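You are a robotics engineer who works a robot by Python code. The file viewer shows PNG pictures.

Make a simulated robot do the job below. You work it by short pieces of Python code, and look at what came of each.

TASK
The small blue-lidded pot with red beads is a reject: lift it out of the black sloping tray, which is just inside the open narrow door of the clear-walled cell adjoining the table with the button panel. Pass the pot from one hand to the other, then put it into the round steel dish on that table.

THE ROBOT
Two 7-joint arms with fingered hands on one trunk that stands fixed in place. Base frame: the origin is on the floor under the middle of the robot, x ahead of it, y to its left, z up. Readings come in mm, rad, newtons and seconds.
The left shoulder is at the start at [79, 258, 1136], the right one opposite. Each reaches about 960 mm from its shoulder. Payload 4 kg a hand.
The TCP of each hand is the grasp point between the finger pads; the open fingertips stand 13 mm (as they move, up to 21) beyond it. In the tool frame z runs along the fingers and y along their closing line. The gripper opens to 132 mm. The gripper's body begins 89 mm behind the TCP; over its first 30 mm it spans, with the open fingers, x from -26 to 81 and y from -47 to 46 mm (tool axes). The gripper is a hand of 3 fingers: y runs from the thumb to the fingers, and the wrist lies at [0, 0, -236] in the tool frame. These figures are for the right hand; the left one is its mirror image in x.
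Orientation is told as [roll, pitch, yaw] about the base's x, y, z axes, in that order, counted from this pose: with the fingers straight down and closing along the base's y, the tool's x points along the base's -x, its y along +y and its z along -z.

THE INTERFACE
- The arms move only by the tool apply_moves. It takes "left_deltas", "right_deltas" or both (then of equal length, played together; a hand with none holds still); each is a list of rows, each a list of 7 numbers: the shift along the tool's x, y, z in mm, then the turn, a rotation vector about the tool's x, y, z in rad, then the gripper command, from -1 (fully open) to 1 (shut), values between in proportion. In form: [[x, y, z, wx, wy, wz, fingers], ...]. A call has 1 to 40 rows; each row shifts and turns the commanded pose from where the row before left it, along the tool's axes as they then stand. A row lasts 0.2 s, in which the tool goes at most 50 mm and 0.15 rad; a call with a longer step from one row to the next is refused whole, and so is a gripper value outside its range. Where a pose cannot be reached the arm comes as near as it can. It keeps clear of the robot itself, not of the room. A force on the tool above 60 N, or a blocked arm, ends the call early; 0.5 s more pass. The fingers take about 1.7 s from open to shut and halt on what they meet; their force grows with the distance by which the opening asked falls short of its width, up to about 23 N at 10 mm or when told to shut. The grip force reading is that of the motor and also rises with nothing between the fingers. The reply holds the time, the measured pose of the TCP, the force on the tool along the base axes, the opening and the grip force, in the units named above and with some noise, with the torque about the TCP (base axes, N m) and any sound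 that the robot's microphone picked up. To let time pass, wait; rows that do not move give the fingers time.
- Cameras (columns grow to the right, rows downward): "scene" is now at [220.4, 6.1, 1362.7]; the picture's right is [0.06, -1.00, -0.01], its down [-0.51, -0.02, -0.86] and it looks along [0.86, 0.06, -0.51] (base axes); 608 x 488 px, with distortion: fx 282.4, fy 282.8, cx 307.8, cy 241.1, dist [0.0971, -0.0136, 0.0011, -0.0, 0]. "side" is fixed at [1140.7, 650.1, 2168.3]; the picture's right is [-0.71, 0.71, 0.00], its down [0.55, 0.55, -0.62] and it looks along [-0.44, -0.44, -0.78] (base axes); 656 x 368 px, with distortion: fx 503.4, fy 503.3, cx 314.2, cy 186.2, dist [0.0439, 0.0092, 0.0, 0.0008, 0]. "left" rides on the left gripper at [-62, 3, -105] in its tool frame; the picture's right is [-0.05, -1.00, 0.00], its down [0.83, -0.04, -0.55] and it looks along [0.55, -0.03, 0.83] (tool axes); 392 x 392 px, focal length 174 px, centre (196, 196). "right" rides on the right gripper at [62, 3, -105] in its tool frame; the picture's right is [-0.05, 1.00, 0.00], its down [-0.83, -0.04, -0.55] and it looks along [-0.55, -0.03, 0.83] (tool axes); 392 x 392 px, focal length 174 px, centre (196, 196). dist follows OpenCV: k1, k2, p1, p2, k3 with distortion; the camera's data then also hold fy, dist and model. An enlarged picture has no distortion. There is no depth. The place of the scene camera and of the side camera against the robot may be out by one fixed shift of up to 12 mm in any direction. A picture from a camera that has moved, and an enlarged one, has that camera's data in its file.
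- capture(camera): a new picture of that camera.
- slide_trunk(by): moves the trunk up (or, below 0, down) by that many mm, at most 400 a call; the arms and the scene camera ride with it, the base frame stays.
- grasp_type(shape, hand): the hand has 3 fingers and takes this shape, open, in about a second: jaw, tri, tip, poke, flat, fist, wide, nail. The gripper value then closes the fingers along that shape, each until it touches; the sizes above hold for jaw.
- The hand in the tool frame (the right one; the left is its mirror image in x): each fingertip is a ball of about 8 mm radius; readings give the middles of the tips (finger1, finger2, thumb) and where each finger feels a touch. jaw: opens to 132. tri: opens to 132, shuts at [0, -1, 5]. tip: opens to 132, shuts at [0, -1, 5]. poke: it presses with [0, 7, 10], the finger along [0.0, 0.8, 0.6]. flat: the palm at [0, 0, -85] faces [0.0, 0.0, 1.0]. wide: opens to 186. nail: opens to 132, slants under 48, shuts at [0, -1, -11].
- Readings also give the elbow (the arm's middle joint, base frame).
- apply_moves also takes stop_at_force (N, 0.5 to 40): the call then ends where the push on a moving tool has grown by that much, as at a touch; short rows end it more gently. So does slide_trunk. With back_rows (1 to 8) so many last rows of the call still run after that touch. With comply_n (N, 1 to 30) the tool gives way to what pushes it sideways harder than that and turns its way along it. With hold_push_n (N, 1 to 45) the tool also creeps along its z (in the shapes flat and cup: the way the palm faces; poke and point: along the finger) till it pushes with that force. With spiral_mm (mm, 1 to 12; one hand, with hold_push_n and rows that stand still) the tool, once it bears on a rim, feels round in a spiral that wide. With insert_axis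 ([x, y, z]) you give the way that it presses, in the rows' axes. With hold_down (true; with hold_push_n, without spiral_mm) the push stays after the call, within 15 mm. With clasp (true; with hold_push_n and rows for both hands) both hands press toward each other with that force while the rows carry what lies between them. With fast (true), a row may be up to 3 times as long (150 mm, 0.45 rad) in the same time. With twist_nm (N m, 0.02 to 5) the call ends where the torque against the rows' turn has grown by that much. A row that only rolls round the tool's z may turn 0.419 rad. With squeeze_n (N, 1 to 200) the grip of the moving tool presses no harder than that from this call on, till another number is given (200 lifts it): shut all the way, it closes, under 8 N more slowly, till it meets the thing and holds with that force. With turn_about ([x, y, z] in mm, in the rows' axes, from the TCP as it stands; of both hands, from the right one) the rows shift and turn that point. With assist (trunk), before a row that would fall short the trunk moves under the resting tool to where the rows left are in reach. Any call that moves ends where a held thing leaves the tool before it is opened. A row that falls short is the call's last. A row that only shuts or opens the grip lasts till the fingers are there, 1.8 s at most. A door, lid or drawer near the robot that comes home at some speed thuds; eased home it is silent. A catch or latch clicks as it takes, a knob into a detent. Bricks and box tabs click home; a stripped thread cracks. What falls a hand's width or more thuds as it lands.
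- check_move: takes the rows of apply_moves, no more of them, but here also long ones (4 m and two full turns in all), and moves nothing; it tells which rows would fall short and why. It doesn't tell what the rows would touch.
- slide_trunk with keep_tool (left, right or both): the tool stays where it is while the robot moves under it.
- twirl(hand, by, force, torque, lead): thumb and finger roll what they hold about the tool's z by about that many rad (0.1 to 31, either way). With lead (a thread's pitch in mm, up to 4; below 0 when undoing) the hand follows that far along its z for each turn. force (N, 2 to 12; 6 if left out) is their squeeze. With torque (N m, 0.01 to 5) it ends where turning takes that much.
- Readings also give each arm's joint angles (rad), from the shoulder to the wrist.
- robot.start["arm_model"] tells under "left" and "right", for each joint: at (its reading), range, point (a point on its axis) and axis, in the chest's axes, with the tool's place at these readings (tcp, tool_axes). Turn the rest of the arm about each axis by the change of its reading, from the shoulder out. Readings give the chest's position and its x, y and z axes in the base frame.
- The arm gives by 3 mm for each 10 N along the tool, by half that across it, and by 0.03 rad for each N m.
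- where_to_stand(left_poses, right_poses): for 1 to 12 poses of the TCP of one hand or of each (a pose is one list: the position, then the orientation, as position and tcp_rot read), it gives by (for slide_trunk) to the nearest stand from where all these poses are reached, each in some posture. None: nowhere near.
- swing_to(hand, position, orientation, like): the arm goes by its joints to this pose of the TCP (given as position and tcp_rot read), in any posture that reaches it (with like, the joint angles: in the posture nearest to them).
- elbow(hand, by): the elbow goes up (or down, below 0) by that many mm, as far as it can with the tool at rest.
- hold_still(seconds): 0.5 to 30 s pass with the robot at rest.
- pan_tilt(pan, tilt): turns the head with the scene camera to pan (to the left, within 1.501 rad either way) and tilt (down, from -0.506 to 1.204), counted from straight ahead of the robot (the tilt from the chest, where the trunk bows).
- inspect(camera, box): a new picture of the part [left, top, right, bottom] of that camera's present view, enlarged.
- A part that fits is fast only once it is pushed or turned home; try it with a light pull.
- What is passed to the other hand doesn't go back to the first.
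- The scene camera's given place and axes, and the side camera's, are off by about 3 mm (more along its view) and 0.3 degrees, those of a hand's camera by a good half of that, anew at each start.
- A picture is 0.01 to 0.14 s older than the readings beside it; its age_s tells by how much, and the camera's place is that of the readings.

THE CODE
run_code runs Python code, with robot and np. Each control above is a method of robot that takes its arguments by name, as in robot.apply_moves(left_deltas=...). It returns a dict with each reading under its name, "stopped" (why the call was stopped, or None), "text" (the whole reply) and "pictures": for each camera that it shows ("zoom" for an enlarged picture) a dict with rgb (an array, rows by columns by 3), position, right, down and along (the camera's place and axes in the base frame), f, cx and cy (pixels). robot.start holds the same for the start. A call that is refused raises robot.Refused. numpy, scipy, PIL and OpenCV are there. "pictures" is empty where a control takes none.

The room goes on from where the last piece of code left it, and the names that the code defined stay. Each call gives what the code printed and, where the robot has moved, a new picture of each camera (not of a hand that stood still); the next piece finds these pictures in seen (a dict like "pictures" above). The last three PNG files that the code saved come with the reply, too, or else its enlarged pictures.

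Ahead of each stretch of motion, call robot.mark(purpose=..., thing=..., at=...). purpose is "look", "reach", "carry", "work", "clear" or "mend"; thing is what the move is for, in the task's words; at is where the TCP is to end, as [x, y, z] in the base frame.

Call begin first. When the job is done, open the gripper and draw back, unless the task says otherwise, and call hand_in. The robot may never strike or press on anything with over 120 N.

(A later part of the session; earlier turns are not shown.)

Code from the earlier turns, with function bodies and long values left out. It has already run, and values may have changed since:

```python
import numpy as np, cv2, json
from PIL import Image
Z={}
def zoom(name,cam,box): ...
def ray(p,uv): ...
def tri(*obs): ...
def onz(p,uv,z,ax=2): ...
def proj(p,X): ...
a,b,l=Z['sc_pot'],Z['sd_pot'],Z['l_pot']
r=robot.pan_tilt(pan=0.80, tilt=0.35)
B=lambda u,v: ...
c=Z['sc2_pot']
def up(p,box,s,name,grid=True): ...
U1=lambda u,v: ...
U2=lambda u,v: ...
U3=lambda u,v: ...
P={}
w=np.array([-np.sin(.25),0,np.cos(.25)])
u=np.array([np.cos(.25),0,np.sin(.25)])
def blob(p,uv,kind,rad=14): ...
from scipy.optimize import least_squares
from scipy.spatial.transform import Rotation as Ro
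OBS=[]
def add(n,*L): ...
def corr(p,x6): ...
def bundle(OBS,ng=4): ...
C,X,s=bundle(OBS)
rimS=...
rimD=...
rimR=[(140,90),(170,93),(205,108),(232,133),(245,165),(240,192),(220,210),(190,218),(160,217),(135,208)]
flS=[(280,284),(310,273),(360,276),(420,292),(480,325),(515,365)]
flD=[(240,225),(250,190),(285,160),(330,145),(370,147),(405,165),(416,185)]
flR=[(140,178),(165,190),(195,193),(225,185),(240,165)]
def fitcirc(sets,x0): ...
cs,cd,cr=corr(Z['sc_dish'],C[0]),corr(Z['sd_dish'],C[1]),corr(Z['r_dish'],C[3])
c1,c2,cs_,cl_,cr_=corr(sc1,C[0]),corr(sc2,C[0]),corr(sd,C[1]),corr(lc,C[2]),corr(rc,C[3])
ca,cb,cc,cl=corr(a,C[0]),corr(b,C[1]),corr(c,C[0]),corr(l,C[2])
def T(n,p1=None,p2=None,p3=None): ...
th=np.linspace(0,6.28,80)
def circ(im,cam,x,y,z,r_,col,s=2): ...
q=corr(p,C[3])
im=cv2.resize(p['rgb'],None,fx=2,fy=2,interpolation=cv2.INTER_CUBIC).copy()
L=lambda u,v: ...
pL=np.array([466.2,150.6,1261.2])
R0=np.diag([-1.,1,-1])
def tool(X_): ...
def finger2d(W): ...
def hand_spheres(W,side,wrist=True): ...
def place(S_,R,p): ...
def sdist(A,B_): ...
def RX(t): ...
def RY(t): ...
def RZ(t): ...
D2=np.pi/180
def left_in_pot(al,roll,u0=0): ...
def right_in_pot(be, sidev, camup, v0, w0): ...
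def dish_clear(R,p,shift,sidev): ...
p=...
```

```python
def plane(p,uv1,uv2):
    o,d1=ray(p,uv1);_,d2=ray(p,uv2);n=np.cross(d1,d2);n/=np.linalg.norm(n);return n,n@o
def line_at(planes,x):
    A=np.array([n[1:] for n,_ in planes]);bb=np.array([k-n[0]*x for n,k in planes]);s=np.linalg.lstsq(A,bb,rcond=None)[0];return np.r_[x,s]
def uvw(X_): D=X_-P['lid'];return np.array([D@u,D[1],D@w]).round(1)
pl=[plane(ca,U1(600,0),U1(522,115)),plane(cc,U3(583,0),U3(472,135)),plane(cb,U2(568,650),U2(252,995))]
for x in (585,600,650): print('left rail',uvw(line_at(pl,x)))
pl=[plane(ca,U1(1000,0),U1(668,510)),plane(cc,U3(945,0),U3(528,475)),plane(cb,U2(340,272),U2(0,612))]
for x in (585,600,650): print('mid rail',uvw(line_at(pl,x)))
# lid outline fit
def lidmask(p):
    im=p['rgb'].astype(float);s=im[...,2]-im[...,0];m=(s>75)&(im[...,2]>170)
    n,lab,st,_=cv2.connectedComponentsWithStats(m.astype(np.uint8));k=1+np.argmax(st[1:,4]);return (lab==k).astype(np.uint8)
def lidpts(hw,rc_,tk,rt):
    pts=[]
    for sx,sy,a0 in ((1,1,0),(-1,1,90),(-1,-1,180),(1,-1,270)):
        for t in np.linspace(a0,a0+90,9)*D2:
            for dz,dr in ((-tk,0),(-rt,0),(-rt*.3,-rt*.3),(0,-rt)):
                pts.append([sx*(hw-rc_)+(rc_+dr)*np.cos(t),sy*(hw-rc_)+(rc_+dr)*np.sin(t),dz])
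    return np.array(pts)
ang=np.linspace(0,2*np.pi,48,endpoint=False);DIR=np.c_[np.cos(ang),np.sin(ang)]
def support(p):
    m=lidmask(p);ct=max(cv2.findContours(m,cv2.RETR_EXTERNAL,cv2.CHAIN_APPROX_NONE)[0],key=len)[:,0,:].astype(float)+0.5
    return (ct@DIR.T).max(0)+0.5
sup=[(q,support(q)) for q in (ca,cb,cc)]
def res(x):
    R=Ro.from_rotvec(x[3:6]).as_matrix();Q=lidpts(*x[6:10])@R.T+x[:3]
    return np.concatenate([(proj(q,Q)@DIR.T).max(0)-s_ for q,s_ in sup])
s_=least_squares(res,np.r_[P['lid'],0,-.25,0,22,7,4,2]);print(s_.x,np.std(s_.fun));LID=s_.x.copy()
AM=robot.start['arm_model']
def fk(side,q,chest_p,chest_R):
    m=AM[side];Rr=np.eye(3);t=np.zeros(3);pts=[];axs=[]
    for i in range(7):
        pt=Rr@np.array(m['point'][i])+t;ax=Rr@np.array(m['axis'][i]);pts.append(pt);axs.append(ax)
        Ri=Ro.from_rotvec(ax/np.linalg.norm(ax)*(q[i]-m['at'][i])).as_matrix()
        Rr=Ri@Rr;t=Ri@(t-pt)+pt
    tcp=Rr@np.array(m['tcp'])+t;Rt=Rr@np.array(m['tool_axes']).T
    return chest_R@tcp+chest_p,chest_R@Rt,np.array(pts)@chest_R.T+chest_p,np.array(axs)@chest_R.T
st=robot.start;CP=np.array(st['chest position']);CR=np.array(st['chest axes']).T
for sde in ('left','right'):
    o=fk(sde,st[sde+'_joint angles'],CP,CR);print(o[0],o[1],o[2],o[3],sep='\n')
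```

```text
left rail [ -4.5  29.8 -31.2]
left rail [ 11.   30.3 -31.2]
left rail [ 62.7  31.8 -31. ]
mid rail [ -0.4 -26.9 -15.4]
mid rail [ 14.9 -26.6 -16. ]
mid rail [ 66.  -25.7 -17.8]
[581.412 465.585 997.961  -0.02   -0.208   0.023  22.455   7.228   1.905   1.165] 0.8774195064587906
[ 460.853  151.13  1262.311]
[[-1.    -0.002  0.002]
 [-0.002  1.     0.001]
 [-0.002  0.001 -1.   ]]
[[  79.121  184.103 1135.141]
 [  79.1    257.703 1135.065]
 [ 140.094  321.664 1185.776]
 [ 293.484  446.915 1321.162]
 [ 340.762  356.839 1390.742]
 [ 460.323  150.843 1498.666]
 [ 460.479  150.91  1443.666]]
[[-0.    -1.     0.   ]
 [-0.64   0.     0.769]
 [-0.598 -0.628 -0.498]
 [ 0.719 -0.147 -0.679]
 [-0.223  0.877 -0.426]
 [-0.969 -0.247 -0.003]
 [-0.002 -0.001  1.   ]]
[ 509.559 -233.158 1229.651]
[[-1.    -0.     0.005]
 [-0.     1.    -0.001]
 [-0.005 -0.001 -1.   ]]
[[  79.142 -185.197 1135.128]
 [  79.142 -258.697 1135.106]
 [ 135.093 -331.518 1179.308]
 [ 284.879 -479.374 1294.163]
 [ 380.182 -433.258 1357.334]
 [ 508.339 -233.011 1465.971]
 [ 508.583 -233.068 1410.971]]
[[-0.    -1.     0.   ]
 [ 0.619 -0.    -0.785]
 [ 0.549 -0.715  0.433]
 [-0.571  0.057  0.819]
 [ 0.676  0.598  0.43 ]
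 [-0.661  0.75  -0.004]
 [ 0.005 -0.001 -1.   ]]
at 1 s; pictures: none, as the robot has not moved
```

```python
from scipy.interpolate import CubicSpline, PchipInterpolator
from scipy.spatial.transform import RotationSpline, Slerp
def rot_of(rpy): return Ro.from_euler('xyz',rpy).as_matrix()@R0
def rpy_of(R): return Ro.from_matrix(R@R0.T).as_euler('xyz')
def pose(r,side): return np.array(r[side+'_position'],float),rot_of(r[side+'_tcp_rot'])
def gcmd(W): return 1-2*W/132
def path(way,n,ease=True):
    # way: list of (p,R,g); smooth spline, n rows
    ps=np.array([q[0] for q in way],float);Rs=Ro.from_matrix(np.array([q[1] for q in way]));gs=np.array([q[2] for q in way],float)
    seg=np.linalg.norm(np.diff(ps,axis=0),axis=1)+150*(Rs[:-1].inv()*Rs[1:]).magnitude()+1e-6
    s=np.r_[0,np.cumsum(seg)];s/=s[-1]
    t=np.linspace(0,1,n+1)
    if ease:
        tt=np.linspace(0,1,401);v=np.minimum(1,np.minimum(tt,1-tt)/0.2+0.15);cum=np.r_[0,np.cumsum((v[1:]+v[:-1])/2)];t=np.interp(t,tt,cum/cum[-1])
    Pp=CubicSpline(s,ps,bc_type='natural')(t) if len(way)>2 else ps[0]+t[:,None]*(ps[1]-ps[0])
    rv=(Rs*Rs[0].inv()).as_rotvec()
    Rr=(Ro.from_rotvec(PchipInterpolator(s,rv)(t))*Rs[0]).as_matrix()
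    return [(Pp[i],Rr[i],float(np.interp(t[i],s,gs))) for i in range(n+1)]
def rows_of(pp):
    out=[]
    for (p0,Ra,_),(p1,Rb,g) in zip(pp[:-1],pp[1:]):
        out.append([float(k) for k in np.r_[Ra.T@(p1-p0),Ro.from_matrix(Ra.T@Rb).as_rotvec(),g]])
    return out
def ik(side,q,p,R,it=30):
    q=np.array(q,float);rg=np.array(AM[side]['range'])
    for _ in range(it):
        t,Rt,pts,ax=fk(side,q,CP,CR);e=np.r_[(p-t)/300,Ro.from_matrix(R@Rt.T).as_rotvec()]
        if np.linalg.norm(e)<1e-4:break
        J=np.r_[np.cross(ax,t-pts).T/300,ax.T];free=np.ones(7,bool)
        for k in range(3):
            Jf=J*free;dq=Jf.T@np.linalg.solve(Jf@Jf.T+1e-4*np.eye(6),e)
            bad=((q+dq>rg[:,1])&(dq>0))|((q+dq<rg[:,0])&(dq<0))
            if not bad.any():break
            free&=~bad
        q=np.clip(q+dq*min(1,.3/np.abs(dq).max()),rg[:,0],rg[:,1])
    return q,np.linalg.norm(e)
def arm_spheres(side,q,W):
    t,Rt,pts,ax=fk(side,q,CP,CR);sg=1 if side=='left' else -1
    A=[np.r_[pts[1]*(1-k)+pts[3]*k,55] for k in np.linspace(0,1,8)]
    A+=[np.r_[pts[3]*(1-k)+(pts[5]+sg*ax[5]*60)*k,50] for k in np.linspace(0,1,10)]
    A+=[np.r_[pts[5]+sg*ax[5]*k,48] for k in (0,35,70)]
    return np.r_[np.array(A),place(hand_spheres(W,side),Rt,t)],pts
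def boxd(S_,lo,hi): return (np.linalg.norm(np.maximum(0,np.maximum(np.array(lo)-S_[:,:3],S_[:,:3]-np.array(hi))),axis=1)-S_[:,3]).min()
def clear(S_):
    nd=np.array([0.21,1,0]);nd/=np.linalg.norm(nd);m=S_[:,0]<470
    door=(-((S_[m,:3]-[400,625,0])@nd)-S_[m,3]).min()
    return round(boxd(S_,[465,238,0],[780,272,1800])),round(boxd(S_,[440,635,0],[495,680,1800])),round(door)
Rp=RZ(0.015)@RY(-0.208);Lp=LID[:3].copy()
RLp,pLp=left_in_pot(0,10,0);pLp[2]+=1.0
RG=Rp@RLp;pG=Lp+Rp@pLp
print('grasp',pG,rpy_of(RG))
cur=r
p0,Ra=pose(cur,'left')
pPre=pG-RG[:,2]*75
way=[(p0,Ra,-1),([385,165,1222],RY(-.06)@R0,gcmd(115)),([362,290,1150],RY(-.14)@RX(-.04)@R0,gcmd(90)),([410,440,1115],RY(-.2)@RX(-.12)@R0,gcmd(72)),([505,478,1100],RG,gcmd(66)),(pPre,RG,gcmd(66))]
pp=path(way,22);rowsL=rows_of(pp)
q=cur['left_joint angles']
for p_,R_,g in pp:
    q,e=ik('left',q,p_,R_);S_,pts=arm_spheres('left',q,(1-g)*66);print(p_.round(),q.round(2),round(e,3),pts[3].round(),clear(S_))
print(np.linalg.norm(np.array(rowsL)[:,:3],axis=1).round())
print(robot.check_move(left_deltas=rowsL)['text'])
```

```text
grasp [ 580.72   467.734 1001.088] [-0.175 -0.208  0.015]
[ 466.  152. 1259.] [ 2.47  0.68 -1.39  1.77  2.28 -2.01  2.88] 0.0 [ 295.  446. 1320.] (4, 183, 142)
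[ 458.  152. 1256.] [ 2.47  0.69 -1.39  1.81  2.29 -2.    2.9 ] 0.0 [ 292.  451. 1319.] (5, 181, 138)
[ 443.  152. 1250.] [ 2.48  0.72 -1.38  1.87  2.31 -1.98  2.93] 0.0 [ 285.  459. 1318.] (9, 179, 131)
[ 422.  154. 1242.] [ 2.5   0.76 -1.36  1.96  2.34 -1.96  2.97] 0.0 [ 276.  471. 1315.] (26, 177, 122)
[ 398.  159. 1230.] [ 2.6   0.82 -1.45  2.05  2.39 -1.88  2.97] 0.0 [ 249.  486. 1323.] (48, 187, 112)
[ 379.  170. 1217.] [ 2.62  0.9  -1.44  2.15  2.41 -1.86  2.99] 0.0 [ 235.  503. 1313.] (50, 189, 98)
[ 367.  189. 1202.] [ 2.62  0.98 -1.43  2.24  2.41 -1.85  2.99] 0.0 [ 219.  523. 1297.] (41, 192, 82)
[ 361.  213. 1186.] [ 2.61  1.09 -1.43  2.32  2.39 -1.86  2.96] 0.0 [ 201.  544. 1275.] (35, 201, 65)
[ 360.  242. 1171.] [ 2.6   1.2  -1.44  2.38  2.35 -1.87  2.9 ] 0.0 [ 180.  563. 1249.] (36, 215, 51)
[ 361.  273. 1157.] [ 2.58  1.32 -1.45  2.42  2.31 -1.88  2.82] 0.0 [ 157.  578. 1221.] (37, 233, 40)
[ 363.  305. 1145.] [ 2.56  1.43 -1.46  2.44  2.25 -1.91  2.73] 0.0 [ 133.  589. 1194.] (45, 247, 35)
[ 367.  337. 1135.] [ 2.55  1.53 -1.47  2.45  2.19 -1.93  2.63] 0.0 [ 111.  596. 1170.] (67, 245, 33)
[ 372.  367. 1128.] [ 2.53  1.61 -1.49  2.43  2.13 -1.94  2.52] 0.0 [  92.  598. 1150.] (94, 215, 35)
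[ 380.  395. 1122.] [ 2.51  1.66 -1.51  2.39  2.07 -1.94  2.42] 0.0 [  78.  599. 1137.] (104, 187, 37)
[ 393.  420. 1118.] [ 2.49  1.69 -1.53  2.34  2.02 -1.93  2.33] 0.0 [  72.  599. 1130.] (115, 156, 38)
[ 411.  441. 1115.] [ 2.47  1.69 -1.56  2.27  1.97 -1.91  2.26] 0.0 [  73.  599. 1130.] (126, 127, 38)
[ 435.  457. 1113.] [ 2.45  1.66 -1.59  2.19  1.93 -1.88  2.19] 0.0 [  81.  599. 1136.] (135, 99, 36)
[ 463.  469. 1109.] [ 2.42  1.61 -1.62  2.1   1.9  -1.83  2.14] 0.0 [  95.  598. 1145.] (144, 76, 34)
[ 493.  476. 1103.] [ 2.4   1.55 -1.65  2.01  1.88 -1.78  2.1 ] 0.0 [ 112.  597. 1156.] (145, 63, 32)
[ 522.  480. 1094.] [ 2.37  1.49 -1.68  1.93  1.85 -1.73  2.07] 0.0 [ 130.  594. 1165.] (141, 59, 31)
[ 543.  480. 1084.] [ 2.34  1.44 -1.7   1.88  1.84 -1.69  2.05] 0.0 [ 144.  591. 1171.] (139, 59, 31)
[ 558.  481. 1077.] [ 2.32  1.41 -1.71  1.84  1.83 -1.66  2.04] 0.0 [ 154.  588. 1174.] (139, 59, 32)
[ 565.  481. 1073.] [ 2.31  1.4  -1.72  1.82  1.82 -1.64  2.03] 0.0 [ 159.  587. 1176.] (139, 60, 32)
[ 9. 16. 22. 27. 26. 27. 30. 32. 34. 34. 33. 32. 30. 28. 28. 29. 31. 32. 30. 23. 16.  9.]
every row is in reach
left fingertips at the last pose, as now bent (base frame): [[578.0, 552.0, 1060.0], [555.0, 551.0, 1055.0], [563.0, 405.0, 1084.0]]
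at 1 s; pictures: scene, side
```

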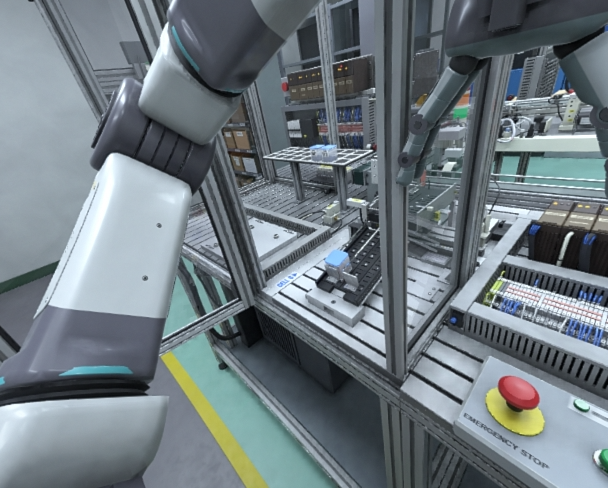

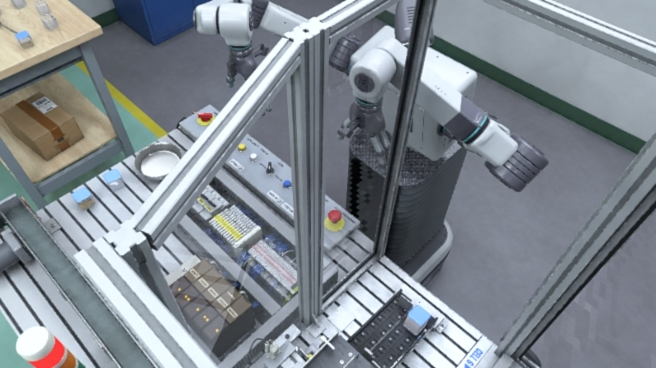

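```python
robot.mark(purpose='reach', thing='blue-lidded pot with red beads in the black tray', at=[float(k) for k in pG.round()])
cur=robot.apply_moves(left_deltas=rowsL)
print(cur['text'])
p_,R_=pose(cur,'left');print(p_-pPre,Ro.from_matrix(R_@RG.T).as_rotvec())
```

```text
t: 6.9
left_position: [565.2, 479.0, 1073.9]
left_tcp_rot: [-0.176, -0.208, 0.013]
left_contact_force: [-0.4, -0.5, 0.8]
left_ft_torque: [0.0, 0.01, 0.0]
left_grip_width: 65.7
left_finger_force: 0.1
left_shape: jaw
left_fingertips: [[-12.1, 41.4, 5.4], [11.7, 41.2, 5.0], [0.8, -41.5, 4.4]]
left_joint angles: [2.238, 1.407, -1.641, 1.84, 1.813, -1.653, 2.039]
left_elbow: [153.8, 587.5, 1175.5]
right_position: [515.4, -231.8, 1226.8]
right_tcp_rot: [0.0, 0.003, 0.001]
right_contact_force: [0.1, -1.1, 0.2]
right_ft_torque: [0.01, 0.06, 0.0]
right_grip_width: 131.9
right_finger_force: 0.0
right_shape: jaw
right_fingertips: [[12.2, 74.2, 4.5], [-11.4, 73.9, 5.5], [0.1, -75.2, 3.7]]
right_joint angles: [2.438, 0.798, -1.656, 1.443, -1.141, 2.004, 2.293]
right_elbow: [284.5, -476.2, 1297.3]
left joints allow a turn about the tool's z of: [5.061, -0.873]
trunk travel left (down, up): [-175.0, 287.0]
chest position: [44.6, 0.3, 1147.5]
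chest axes: [[0.9782, -0.0002, -0.2075], [0.0, 1.0, -0.0008], [0.2075, 0.0008, 0.9782]]
head pan, tilt: [0.799, 0.353]
[-0.074 -1.527  0.543] [-0.001 -0.    -0.002]
at 7 s; pictures: scene, left, side
```

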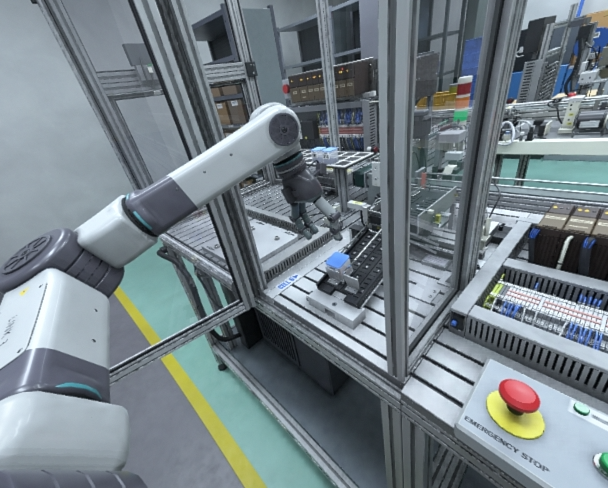

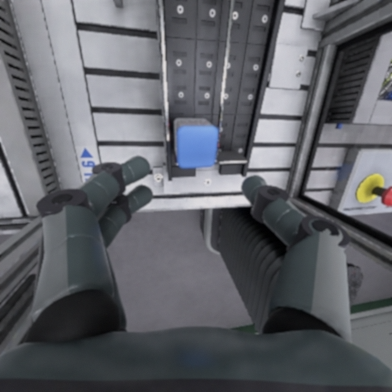

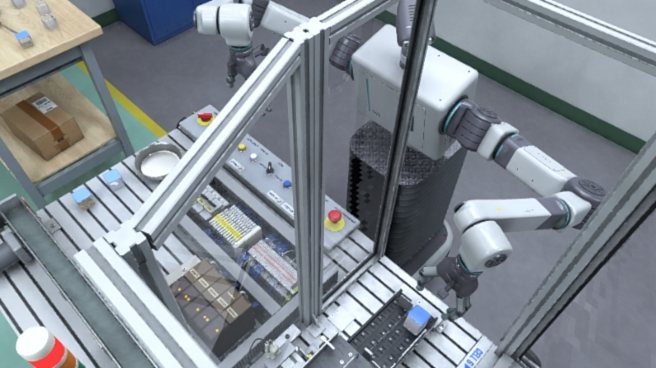

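```python
S3=dict(seen)
p=zoom('l2_pot','left',[150,100,260,210]); Image.fromarray(cv2.resize(p['rgb'],None,fx=2.5,fy=2.5,interpolation=cv2.INTER_CUBIC)).save('z1.png')
p=zoom('sc3_hand','scene',[265,160,385,300]); Image.fromarray(cv2.resize(p['rgb'],None,fx=2,fy=2,interpolation=cv2.INTER_CUBIC)).save('z2.png')
p=zoom('sd3_hand','side',[385,230,505,345]); Image.fromarray(cv2.resize(p['rgb'],None,fx=2,fy=2,interpolation=cv2.INTER_CUBIC)).save('z3.png')
```

```text
l2_pot 619.0 163.9 342.1 (392, 392, 3)
sc3_hand 989.0 244.5 281.4 (486, 608, 3)
sd3_hand 1640.1 -95.1 -141.7 (373, 656, 3)
at 7 s; pictures: z1.png, z2.png, z3.png
```

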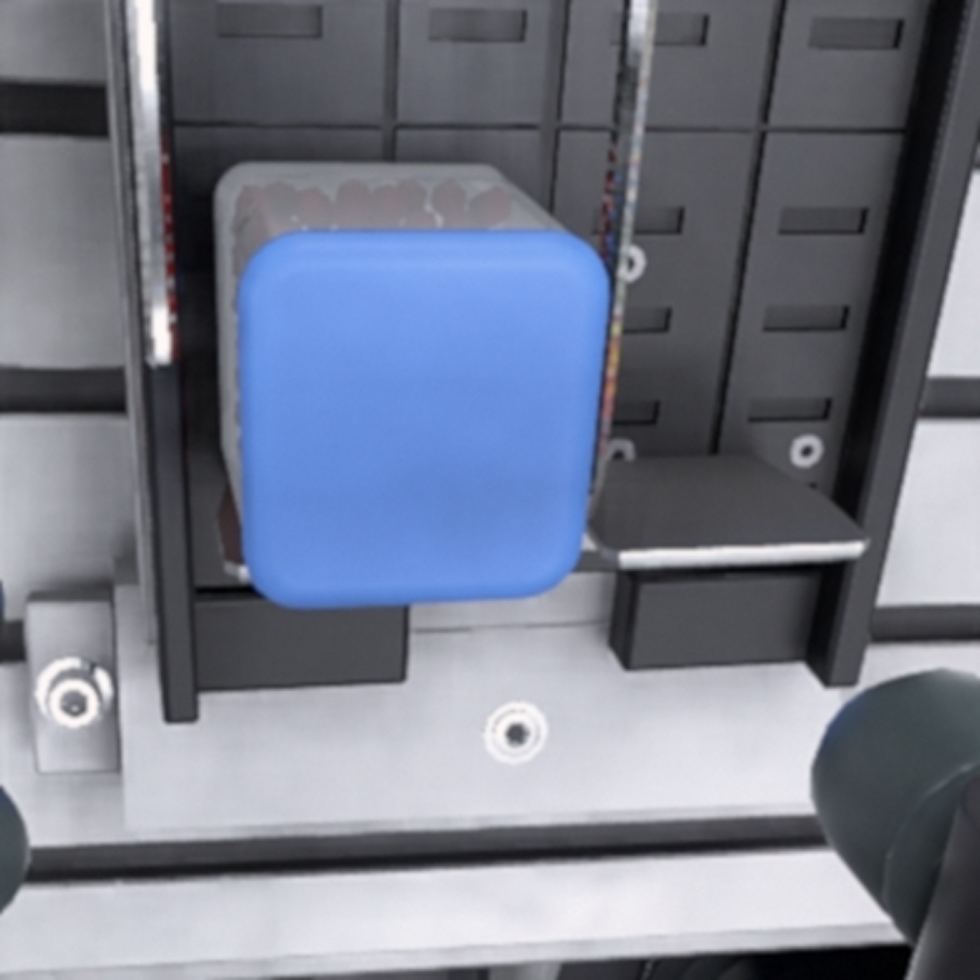

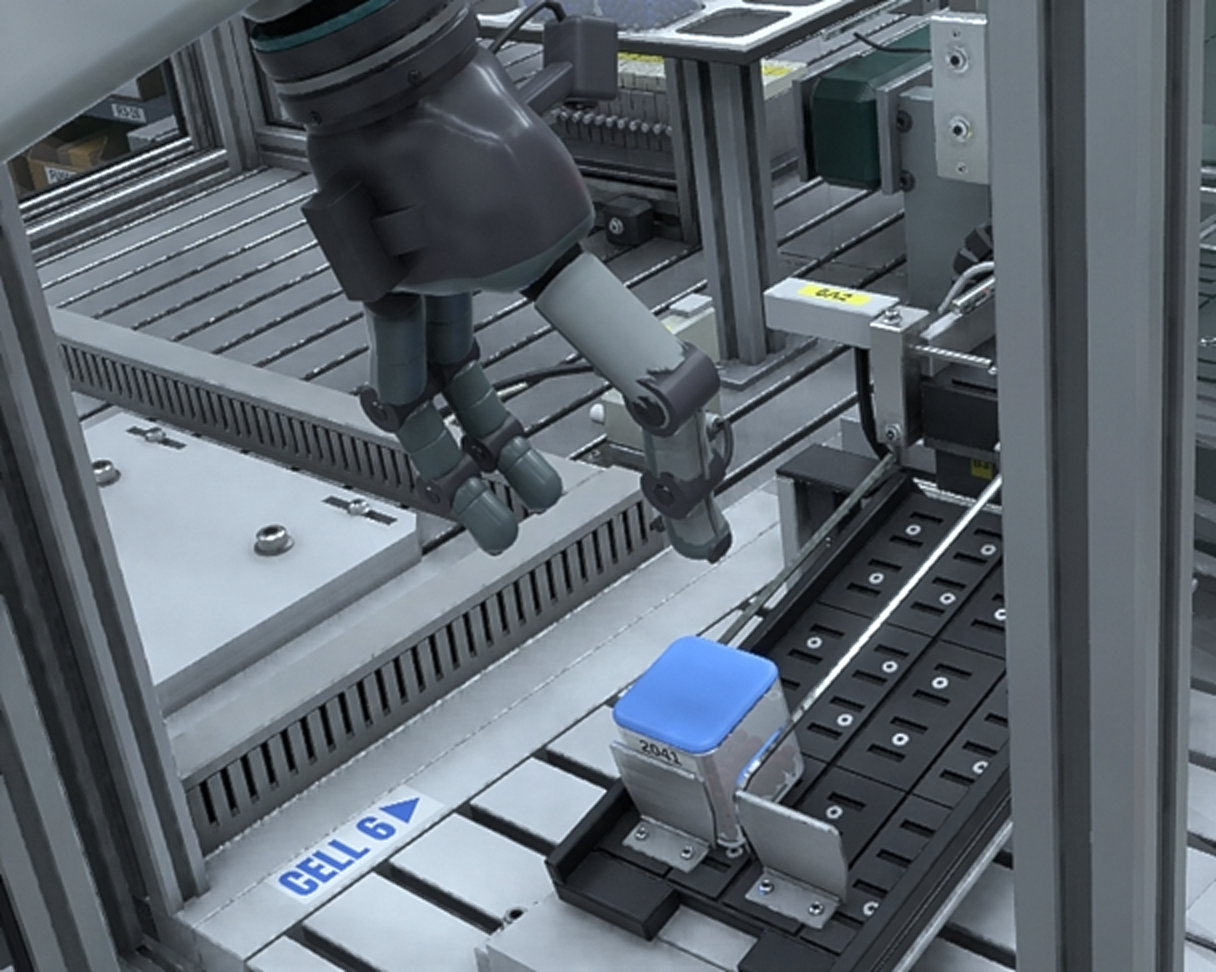

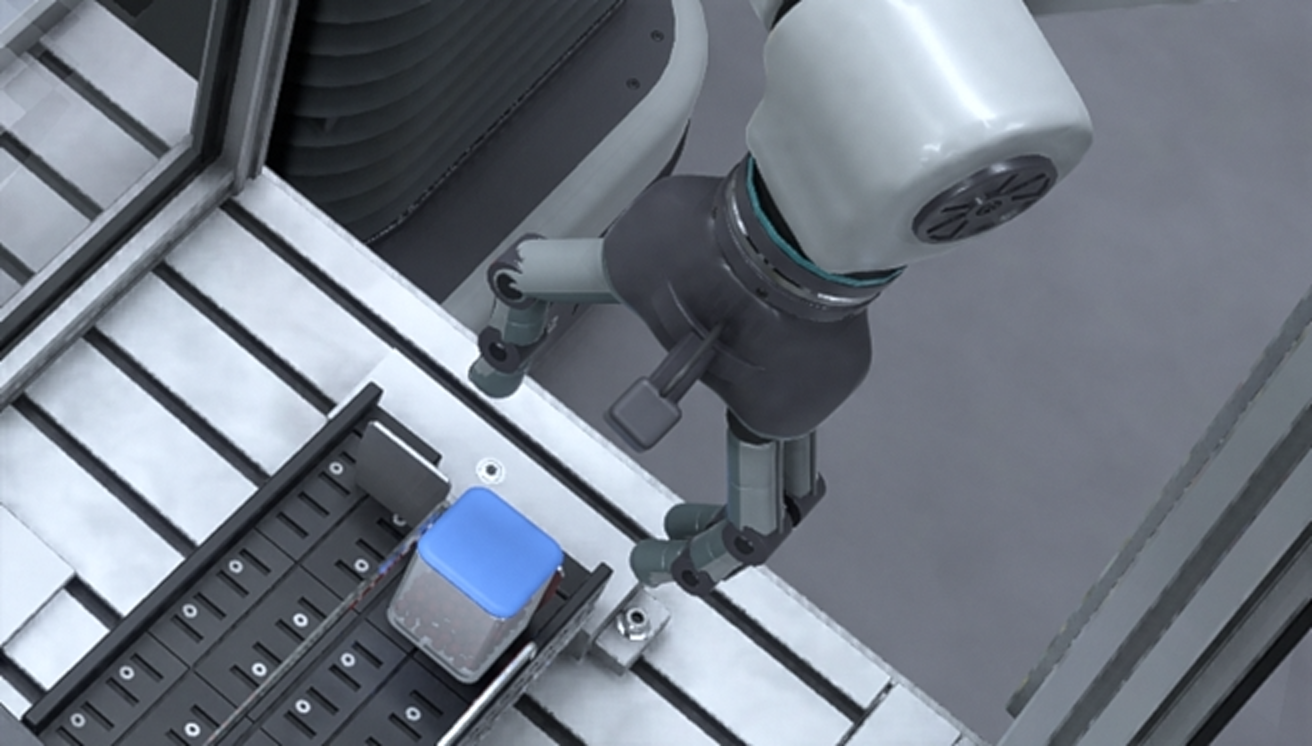

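```python
l2=Z['l2_pot'];s3=Z['sc3_hand'];d3=Z['sd3_hand']
H2=lambda u,v:((u+.5)/2,(v+.5)/2);H25=lambda u,v:((u+.5)/2.5,(v+.5)/2.5)
add('bolt',(l2,2,H25(516,734),.8),(s3 if 0 else d3,1,H2(490,469),1))
add('riv1',(l2,2,H25(630,263),1.0),(s3,0,H2(834,811),1),(d3,1,H2(361,565),1))
add('rivA',(l2,2,H25(806,450),.8),(d3,1,H2(336,467),1),(c,0,U3(860,828),3))
add('lid',(l2,2,H25(420,425),3),(s3,0,H2(696,690),1.5))
C,X,s=bundle(OBS);print(C);print({k:v.round(1) for k,v in X.items()});print(np.sqrt(np.mean(s.fun**2)),np.abs(s.fun).max())
ca,cb,cc,cl2,cs3,cd3=corr(a,C[0]),corr(b,C[1]),corr(c,C[0]),corr(l2,C[2]),corr(s3,C[0]),corr(d3,C[1])
sup=[(q,support(q)) for q in (ca,cb,cc,cl2)]
s_=least_squares(res,LID);print('lid',s_.x,np.std(s_.fun));LID2=s_.x.copy()
pc,Rc=pose(cur,'left')
tl=lambda X_:(Rc.T@(X_-pc)).round(1)
def on_tool_x(cam,uv,x):
    o,d_=ray(cam,uv);o=Rc.T@(o-pc);d_=Rc.T@d_;return (o+d_*(x-o[0])/d_[0]).round(1)
for n,cam,uv,x in [('th j1',cs3,(650,408),11),('th j2',cs3,(660,491),10),('th tip',cs3,(695,532),0),('f j1',cs3,(376,407),22),('f j2',cs3,(430,493),21),('f tip',cs3,(493,527),12),('th base',cs3,(552,272),0),
                   ('th j1',cd3,(507,286),-11),('th j2',cd3,(499,352),-10),('f j1',cd3,(744,543),-22),('f j2',cd3,(690,577),-21),('f tip',cd3,(652,560),-12),('th tip',cd3,(494,373),0)]:
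    print(n,on_tool_x(cam,H2(*uv),x))
print('box',[on_tool_x(cs3,H2(*uv),45) for uv in [(303,207),(347,298),(375,300),(325,205)]])
print('cam',[on_tool_x(cd3,H2(*uv),-75) for uv in [(606,415),(642,448),(680,415),(645,380)]])
Rp2=Ro.from_rotvec(LID2[3:6]).as_matrix()
f=lambda X_:(Rp2.T@(X_-LID2[:3])).round(1)
pl=[plane(ca,U1(600,0),U1(522,115)),plane(cc,U3(583,0),U3(472,135)),plane(cb,U2(568,650),U2(252,995)),plane(cl2,H25(145,0),H25(160,350))]
print('left rail',f(line_at(pl,600)))
pl=[plane(ca,U1(1000,0),U1(668,510)),plane(cc,U3(945,0),U3(528,475)),plane(cb,U2(340,272),U2(0,612)),plane(cl2,H25(642,0),H25(609,350))]
print('mid rail',f(line_at(pl,585)))
print('left rail end',f(tri((cb,U2(573,645)),(cl2,H25(160,357)))[0]))
```

```text
[[-0.628  7.519 -0.789 -0.024  0.001  0.003]
 [-0.916  3.375 -3.51   0.002  0.002 -0.   ]
 [ 0.245  0.54  -0.321  0.002  0.002  0.002]
 [-0.559 -1.002 -0.444  0.002 -0.001 -0.   ]]
{'atend': array([555.5, -78. , 933.6]), 'blue': array([ 497.9, -105.1,  943.6]), 'bolt': array([520.2, 430. , 926.6]), 'estop': array([498.4,  99.6, 972.7]), 'green': array([497.9,  14.7, 943.3]), 'lid': array([582.5, 462.9, 998.5]), 'p48': array([ 972.7, -508.8,  945.4]), 'p49': array([ 867.5, -509.4,  945.4]), 'riv1': array([600.9, 423.4, 952.4]), 'riv3': array([637.1, 476.3, 959.6]), 'rivA': array([573.2, 389.3, 946.7]), 'scrR1': array([562.3, 423. , 946.9]), 'scrR2': array([563. , 403.2, 946.9]), 'yellow': array([ 498.1, -324.2,  944.2])}
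0.6206611088528269 5.885879460185997
lid [581.958 463.019 998.95   -0.014  -0.203   0.029  22.172   7.033   2.048   0.858] 1.0436260185223103
th j1 [ 11.  -58.5 -48.9]
th j2 [ 10.  -45.3 -17.5]
th tip [  0.  -39.4   6.2]
f j1 [ 22.   56.1 -48.3]
f j2 [ 21.   53.2 -13.3]
f tip [12.  42.7  6.3]
th base [  0.  -29.3 -86. ]
th j1 [-11.  -60.  -50.5]
th j2 [-10.  -47.2 -20. ]
f j1 [-22.   54.9 -52.5]
f j2 [-21.   51.4 -17.9]
f tip [-12.   39.3   1.3]
th tip [  0.  -44.2   2.7]
box [array([  45. ,    0.3, -135.6]), array([  45. ,    2.1, -106.2]), array([  45. ,  -10.6, -105.8]), array([  45. ,  -10.3, -136. ])]
cam [array([ -75. ,   -5.6, -113.5]), array([ -75. ,    9.3, -114.1]), array([ -75. ,   10.3, -138.6]), array([ -75. ,   -4.5, -139.1])]
left rail [ 13.   30.1 -30.7]
mid rail [ -0.9 -27.  -15.8]
left rail end [  1.   30.4 -29.5]
at 7 s; pictures: none, as the robot has not moved
```

```python
outs=[]
for nm,g in (('sc_dish',0),('sd_dish2',1),('r_dish2',3)):
    p=Z[nm];q=corr(p,C[g]);im=p['rgb'].astype(float)
    ctr=proj(q,[724,-472,913])[0].astype(int);m=np.median(im[ctr[1]-15:ctr[1]+15,ctr[0]-15:ctr[0]+15])
    k=5 if g!=1 else 1.5
    im=np.clip((cv2.GaussianBlur(im,(0,0),1.2)-m)*k+(128 if g!=1 else 230),0,255).astype(np.uint8)
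    im=cv2.resize(im,None,fx=2,fy=2,interpolation=cv2.INTER_CUBIC).copy()
    circ(im,q,724,-472,912-29,73.7,(255,0,0))
    Image.fromarray(im).save(f'z{len(outs)}.png');outs.append(1)
cs,cd,cr=corr(Z['sc_dish'],C[0]),corr(Z['sd_dish'],C[1]),corr(Z['r_dish'],C[3])
print('rim',fitcirc([(cs,rimS),(cd,rimD),(cr,rimR)],[730,-470,940,75]))
print('floor',fitcirc([(cs,flS),(cd,flD),(cr,flR)],[730,-470,910,65]))
```

```text
rim (array([ 722.9, -471.5,  942.6,   73.6]), np.float64(1.37))
floor (array([ 723.6, -471.8,  914.1,   62. ]), np.float64(0.97))
at 7 s; pictures: z0.png, z1.png, z2.png
```

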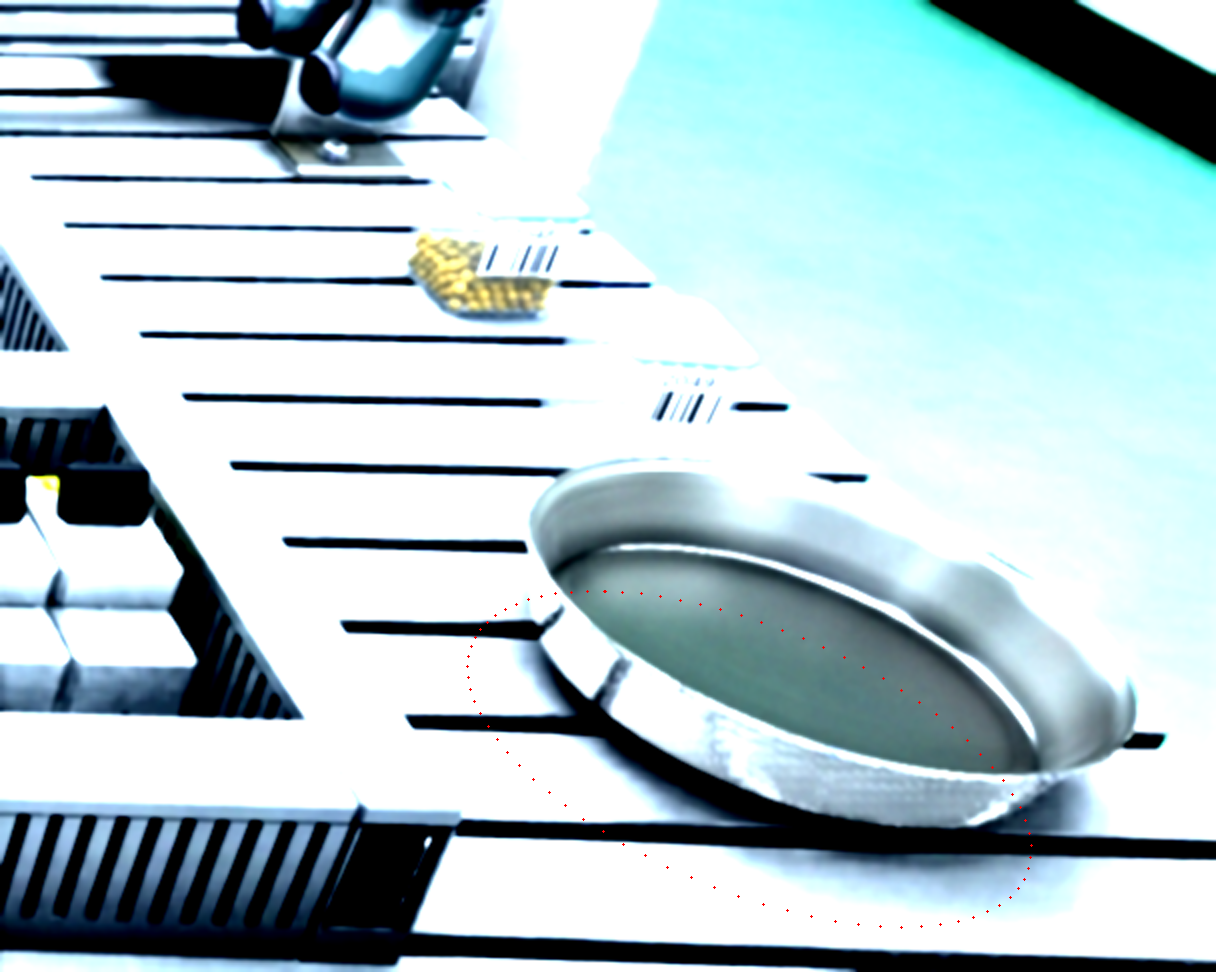

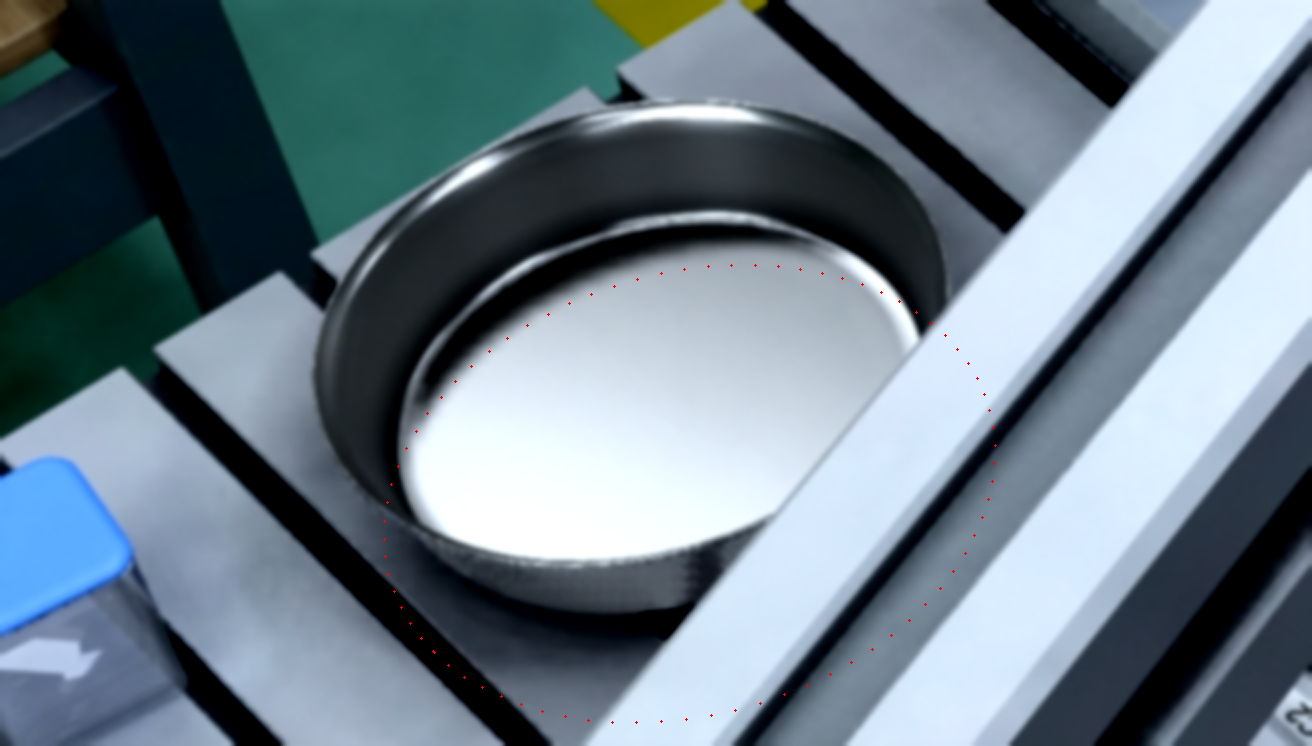

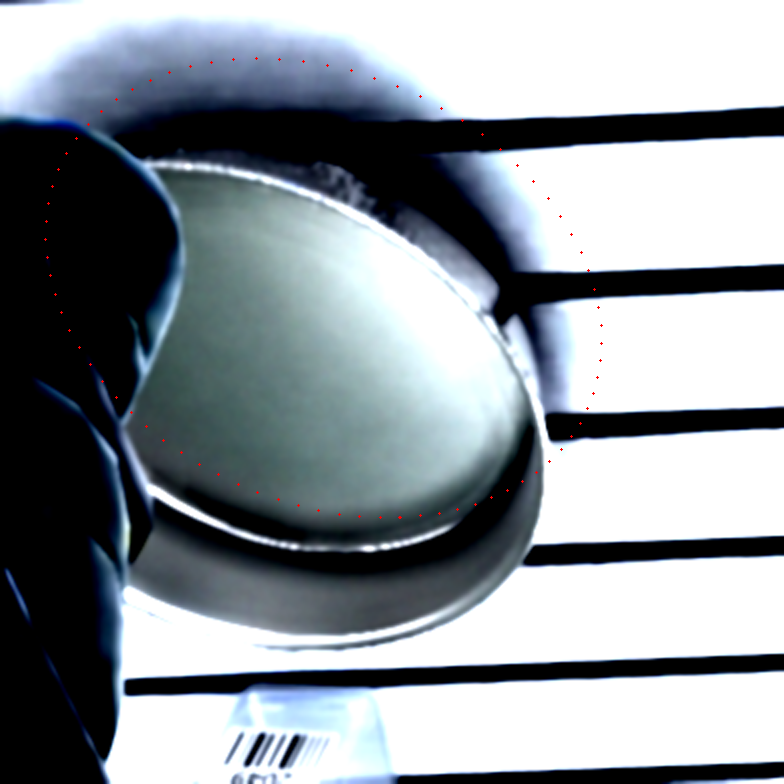

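```python
def chains(W):
    k=(W-66)/66
    yt=W/2+8.5
    f=[np.array([30.,-88]),np.array([55.5+(k*8 if k<0 else 0),-50]),np.array([52+k*(14 if k>0 else 22),-16-k*4]),np.array([yt,5.])]
    t=[np.array([30.,-88]),np.array([58.5+(k*6 if k<0 else -k),-50]),np.array([46+k*24,-19]),np.array([yt,4.4])]
    return f,t
def hand_spheres(W,side,wrist=True):
    S_=[];f,t=chains(W);rad=[11,11,9.5,8]
    for x,sg,ch in ((12,1,f),(-12,1,f),(0,-1,t)):
        for i in range(3):
            for k in np.linspace(0,1,6):
                q=ch[i]*(1-k)+ch[i+1]*k;S_.append([x,sg*q[0],q[1],rad[i]*(1-k)+rad[i+1]*k])
    for x in np.linspace(-19,19,6):
        for y in np.linspace(-37,37,10):
            for z in np.linspace(-94,-130,5): S_.append([x,y,z,9])
    for x in np.linspace(30,72,6): S_.append([x,3,-122,9])
    for y in (-2,8):
        for z in (-108,-120,-135): S_.append([72,y,z,10])
    for z in (-110,-120,-132): S_.append([-38,-3,z,9])
    if wrist:
        for z in (-150,-170): S_.append([0,0,z,36])
        for z in (-215,-240): S_.append([0,0,z,52])
    S_=np.array(S_,float)
    if side=='left': S_[:,0]*=-1
    return S_
def left_in_pot(al,roll,u0=0,wt=-3.5):
    R=RX(-roll*D2)@RY(-al*D2)@R0
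    return R,np.array([u0,-30,wt])-R@np.array([0,-31,4.4])
def right_in_pot(be,sidev,camup,v0,w0):
    z=np.array([0,-sidev*np.sin(be*D2),-np.cos(be*D2)]);x=np.array([0,-sidev*np.cos(be*D2),np.sin(be*D2)])*(1 if camup else -1)
    R=np.c_[x,np.cross(z,x),z];return R,np.array([0,sidev*v0,w0])-z*5
prof=np.c_[np.r_[np.linspace(0,61,20),np.linspace(62,74,10)],np.r_[np.zeros(20),np.linspace(0,30,10)]]
def dish_clear(R,p,shift,sidev,W=58):
    H=place(np.r_[hand_spheres(W,'right'),hand_spheres(42,'right')],R,p);H[:,2]+=50; H[:,1]-=sidev*shift
    rr=np.hypot(H[:,0],H[:,1]);D=np.hypot(rr[:,None]-prof[20:,0],H[:,2][:,None]-prof[20:,1])-H[:,3][:,None]
    return D.min(),(H[:,2]-H[:,3]).min()+16
for al,roll in ((0,0),(0,10),(0,13)):
    RL,pL_=left_in_pot(al,roll,0)
    HL=np.r_[place(hand_spheres(45,'left'),RL,pL_),place(hand_spheres(58,'left'),RL,pL_)]
    for v0,w0 in ((3,-20),(3,-24),(6,-24),(6,-28)):
        for camup in (True,False):
            out=[]
            for be in (50,55,60,65,70,75):
                R,p=right_in_pot(be,-1,camup,v0,w0)
                HR=np.r_[place(hand_spheres(42,'right'),R,p),place(hand_spheres(62,'right'),R,p)]
                out.append('%d:%5.1f/%4.1f'%(be,sdist(HL,HR),dish_clear(R,p,15,-1)[0]))
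            print(al,roll,v0,w0,camup,*out)
print([dish_clear(*right_in_pot(be,-1,False,6,-24),15,-1)[1].round() for be in (50,55,60,65,70)])
```

```text
0 0 3 -20 True 50:-10.5/12.1 55: -3.0/ 9.4 60:  3.4/ 6.1 65: 10.6/ 2.2 70: 18.2/-2.4 75: 20.6/-6.4
0 0 3 -20 False 50: -7.1/12.1 55: -3.0/ 9.4 60:  3.4/ 6.1 65: 10.6/ 2.2 70: 18.2/-2.4 75: 20.6/-6.4
0 0 3 -24 True 50:-11.5/ 9.6 55: -2.9/ 6.6 60:  4.5/ 3.0 65: 12.4/-1.4 70: 20.0/-5.6 75: 21.3/-8.5
0 0 3 -24 False 50: -8.8/ 9.6 55: -2.9/ 6.6 60:  4.5/ 3.0 65: 12.4/-1.4 70: 20.0/-5.6 75: 21.3/-8.5
0 0 6 -24 True 50: -8.6/ 8.5 55:  0.0/ 5.6 60:  7.3/ 1.8 65: 15.0/-2.2 70: 21.6/-6.9 75: 22.1/-10.3
0 0 6 -24 False 50: -6.1/ 8.5 55:  0.0/ 5.6 60:  7.3/ 1.8 65: 15.0/-2.2 70: 21.6/-6.9 75: 22.1/-10.3
0 0 6 -28 True 50: -7.8/ 5.9 55:  0.9/ 2.4 60:  8.9/-1.2 65: 16.5/-5.9 70: 20.3/-8.8 75: 23.5/-10.9
0 0 6 -28 False 50: -6.5/ 5.9 55:  0.9/ 2.4 60:  8.9/-1.2 65: 17.0/-5.9 70: 23.2/-8.8 75: 23.8/-10.9
0 10 3 -20 True 50:  0.4/12.1 55:  6.7/ 9.4 60: 13.7/ 6.1 65: 18.3/ 2.2 70: 19.1/-2.4 75: 20.0/-6.4
0 10 3 -20 False 50:  0.4/12.1 55:  6.7/ 9.4 60: 13.7/ 6.1 65: 18.3/ 2.2 70: 19.1/-2.4 75: 20.0/-6.4
0 10 3 -24 True 50:  0.1/ 9.6 55:  7.4/ 6.6 60: 15.0/ 3.0 65: 17.8/-1.4 70: 18.7/-5.6 75: 19.6/-8.5
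0 10 3 -24 False 50:  0.1/ 9.6 55:  7.4/ 6.6 60: 15.0/ 3.0 65: 17.8/-1.4 70: 18.7/-5.6 75: 19.6/-8.5
0 10 6 -24 True 50:  3.1/ 8.5 55: 10.2/ 5.6 60: 17.8/ 1.8 65: 20.4/-2.2 70: 21.3/-6.9 75: 22.1/-10.3
0 10 6 -24 False 50:  3.1/ 8.5 55: 10.2/ 5.6 60: 17.8/ 1.8 65: 20.4/-2.2 70: 21.3/-6.9 75: 22.1/-10.3
0 10 6 -28 True 50:  3.5/ 5.9 55: 11.3/ 2.4 60: 19.0/-1.2 65: 20.4/-5.9 70: 21.3/-8.8 75: 22.1/-10.9
0 10 6 -28 False 50:  3.5/ 5.9 55: 11.3/ 2.4 60: 19.0/-1.2 65: 20.4/-5.9 70: 21.3/-8.8 75: 22.1/-10.9
0 13 3 -20 True 50:  3.3/12.1 55:  9.8/ 9.4 60: 16.9/ 6.1 65: 18.4/ 2.2 70: 19.3/-2.4 75: 20.2/-6.4
0 13 3 -20 False 50:  3.3/12.1 55:  9.8/ 9.4 60: 16.9/ 6.1 65: 18.4/ 2.2 70: 19.3/-2.4 75: 20.2/-6.4
0 13 3 -24 True 50:  3.2/ 9.6 55: 10.5/ 6.6 60: 16.7/ 3.0 65: 17.6/-1.4 70: 18.4/-5.6 75: 19.3/-8.5
0 13 3 -24 False 50:  3.2/ 9.6 55: 10.5/ 6.6 60: 16.7/ 3.0 65: 17.6/-1.4 70: 18.4/-5.6 75: 19.3/-8.5
0 13 6 -24 True 50:  6.1/ 8.5 55: 13.4/ 5.6 60: 19.2/ 1.8 65: 20.1/-2.2 70: 21.0/-6.9 75: 21.9/-10.3
0 13 6 -24 False 50:  6.1/ 8.5 55: 13.4/ 5.6 60: 19.2/ 1.8 65: 20.1/-2.2 70: 21.0/-6.9 75: 21.9/-10.3
0 13 6 -28 True 50:  6.6/ 5.9 55: 14.5/ 2.4 60: 19.0/-1.2 65: 19.8/-5.9 70: 20.6/-8.8 75: 21.5/-10.9
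0 13 6 -28 False 50:  6.6/ 5.9 55: 14.5/ 2.4 60: 19.0/-1.2 65: 19.8/-5.9 70: 20.6/-8.8 75: 21.5/-10.9
[np.float64(25.0), np.float64(24.0), np.float64(24.0), np.float64(15.0), np.float64(3.0)]
at 7 s; pictures: none, as the robot has not moved
```

```python
Rp=RZ(0.025)@RY(-0.206);Lp=LID2[:3].copy()
RLp,pLp=left_in_pot(0,10,0,-4.0)
RG=Rp@RLp;pG=Lp+Rp@pLp;print(pG)
pc,Rc=pose(cur,'left')
pp=path([(pc,Rc,gcmd(66)),(pG,RG,gcmd(64))],7)
robot.mark(purpose='reach', thing='blue-lidded pot with red beads in the black tray', at=[float(k) for k in pG.round()])
cur=robot.apply_moves(left_deltas=rows_of(pp))
pc,Rc=pose(cur,'left');print(cur['stopped'],pc-pG,cur['left_contact_force'],cur['left_grip_width'])
print([(Rp.T@(Rc@np.array(t)+pc-Lp)).round(1) for t in cur['left_fingertips']])
p=zoom('sc4','scene',[300,225,380,305]); Image.fromarray(cv2.resize(p['rgb'],None,fx=1.6,fy=1.6,interpolation=cv2.INTER_CUBIC)).save('z1.png')
p=zoom('l4','left',[100,120,300,290]); Image.fromarray(cv2.resize(p['rgb'],None,fx=2,fy=2,interpolation=cv2.INTER_CUBIC)).save('z2.png')
```

```text
[582.958 464.338 994.007]
None [-1.758  0.562 -0.107] [0.0, 0.8, -0.4] 64.3
[array([ 10.1,  40.1, -16.3]), array([-13.9,  40.4, -16.3]), array([ -1.7, -38.6,  -1.3])]
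sc4 1727.3 108.2 98.3 (486, 608, 3)
l4 340.4 188.2 178.4 (392, 392, 3)
at 9 s; pictures: scene, left, side, z1.png, z2.png
```

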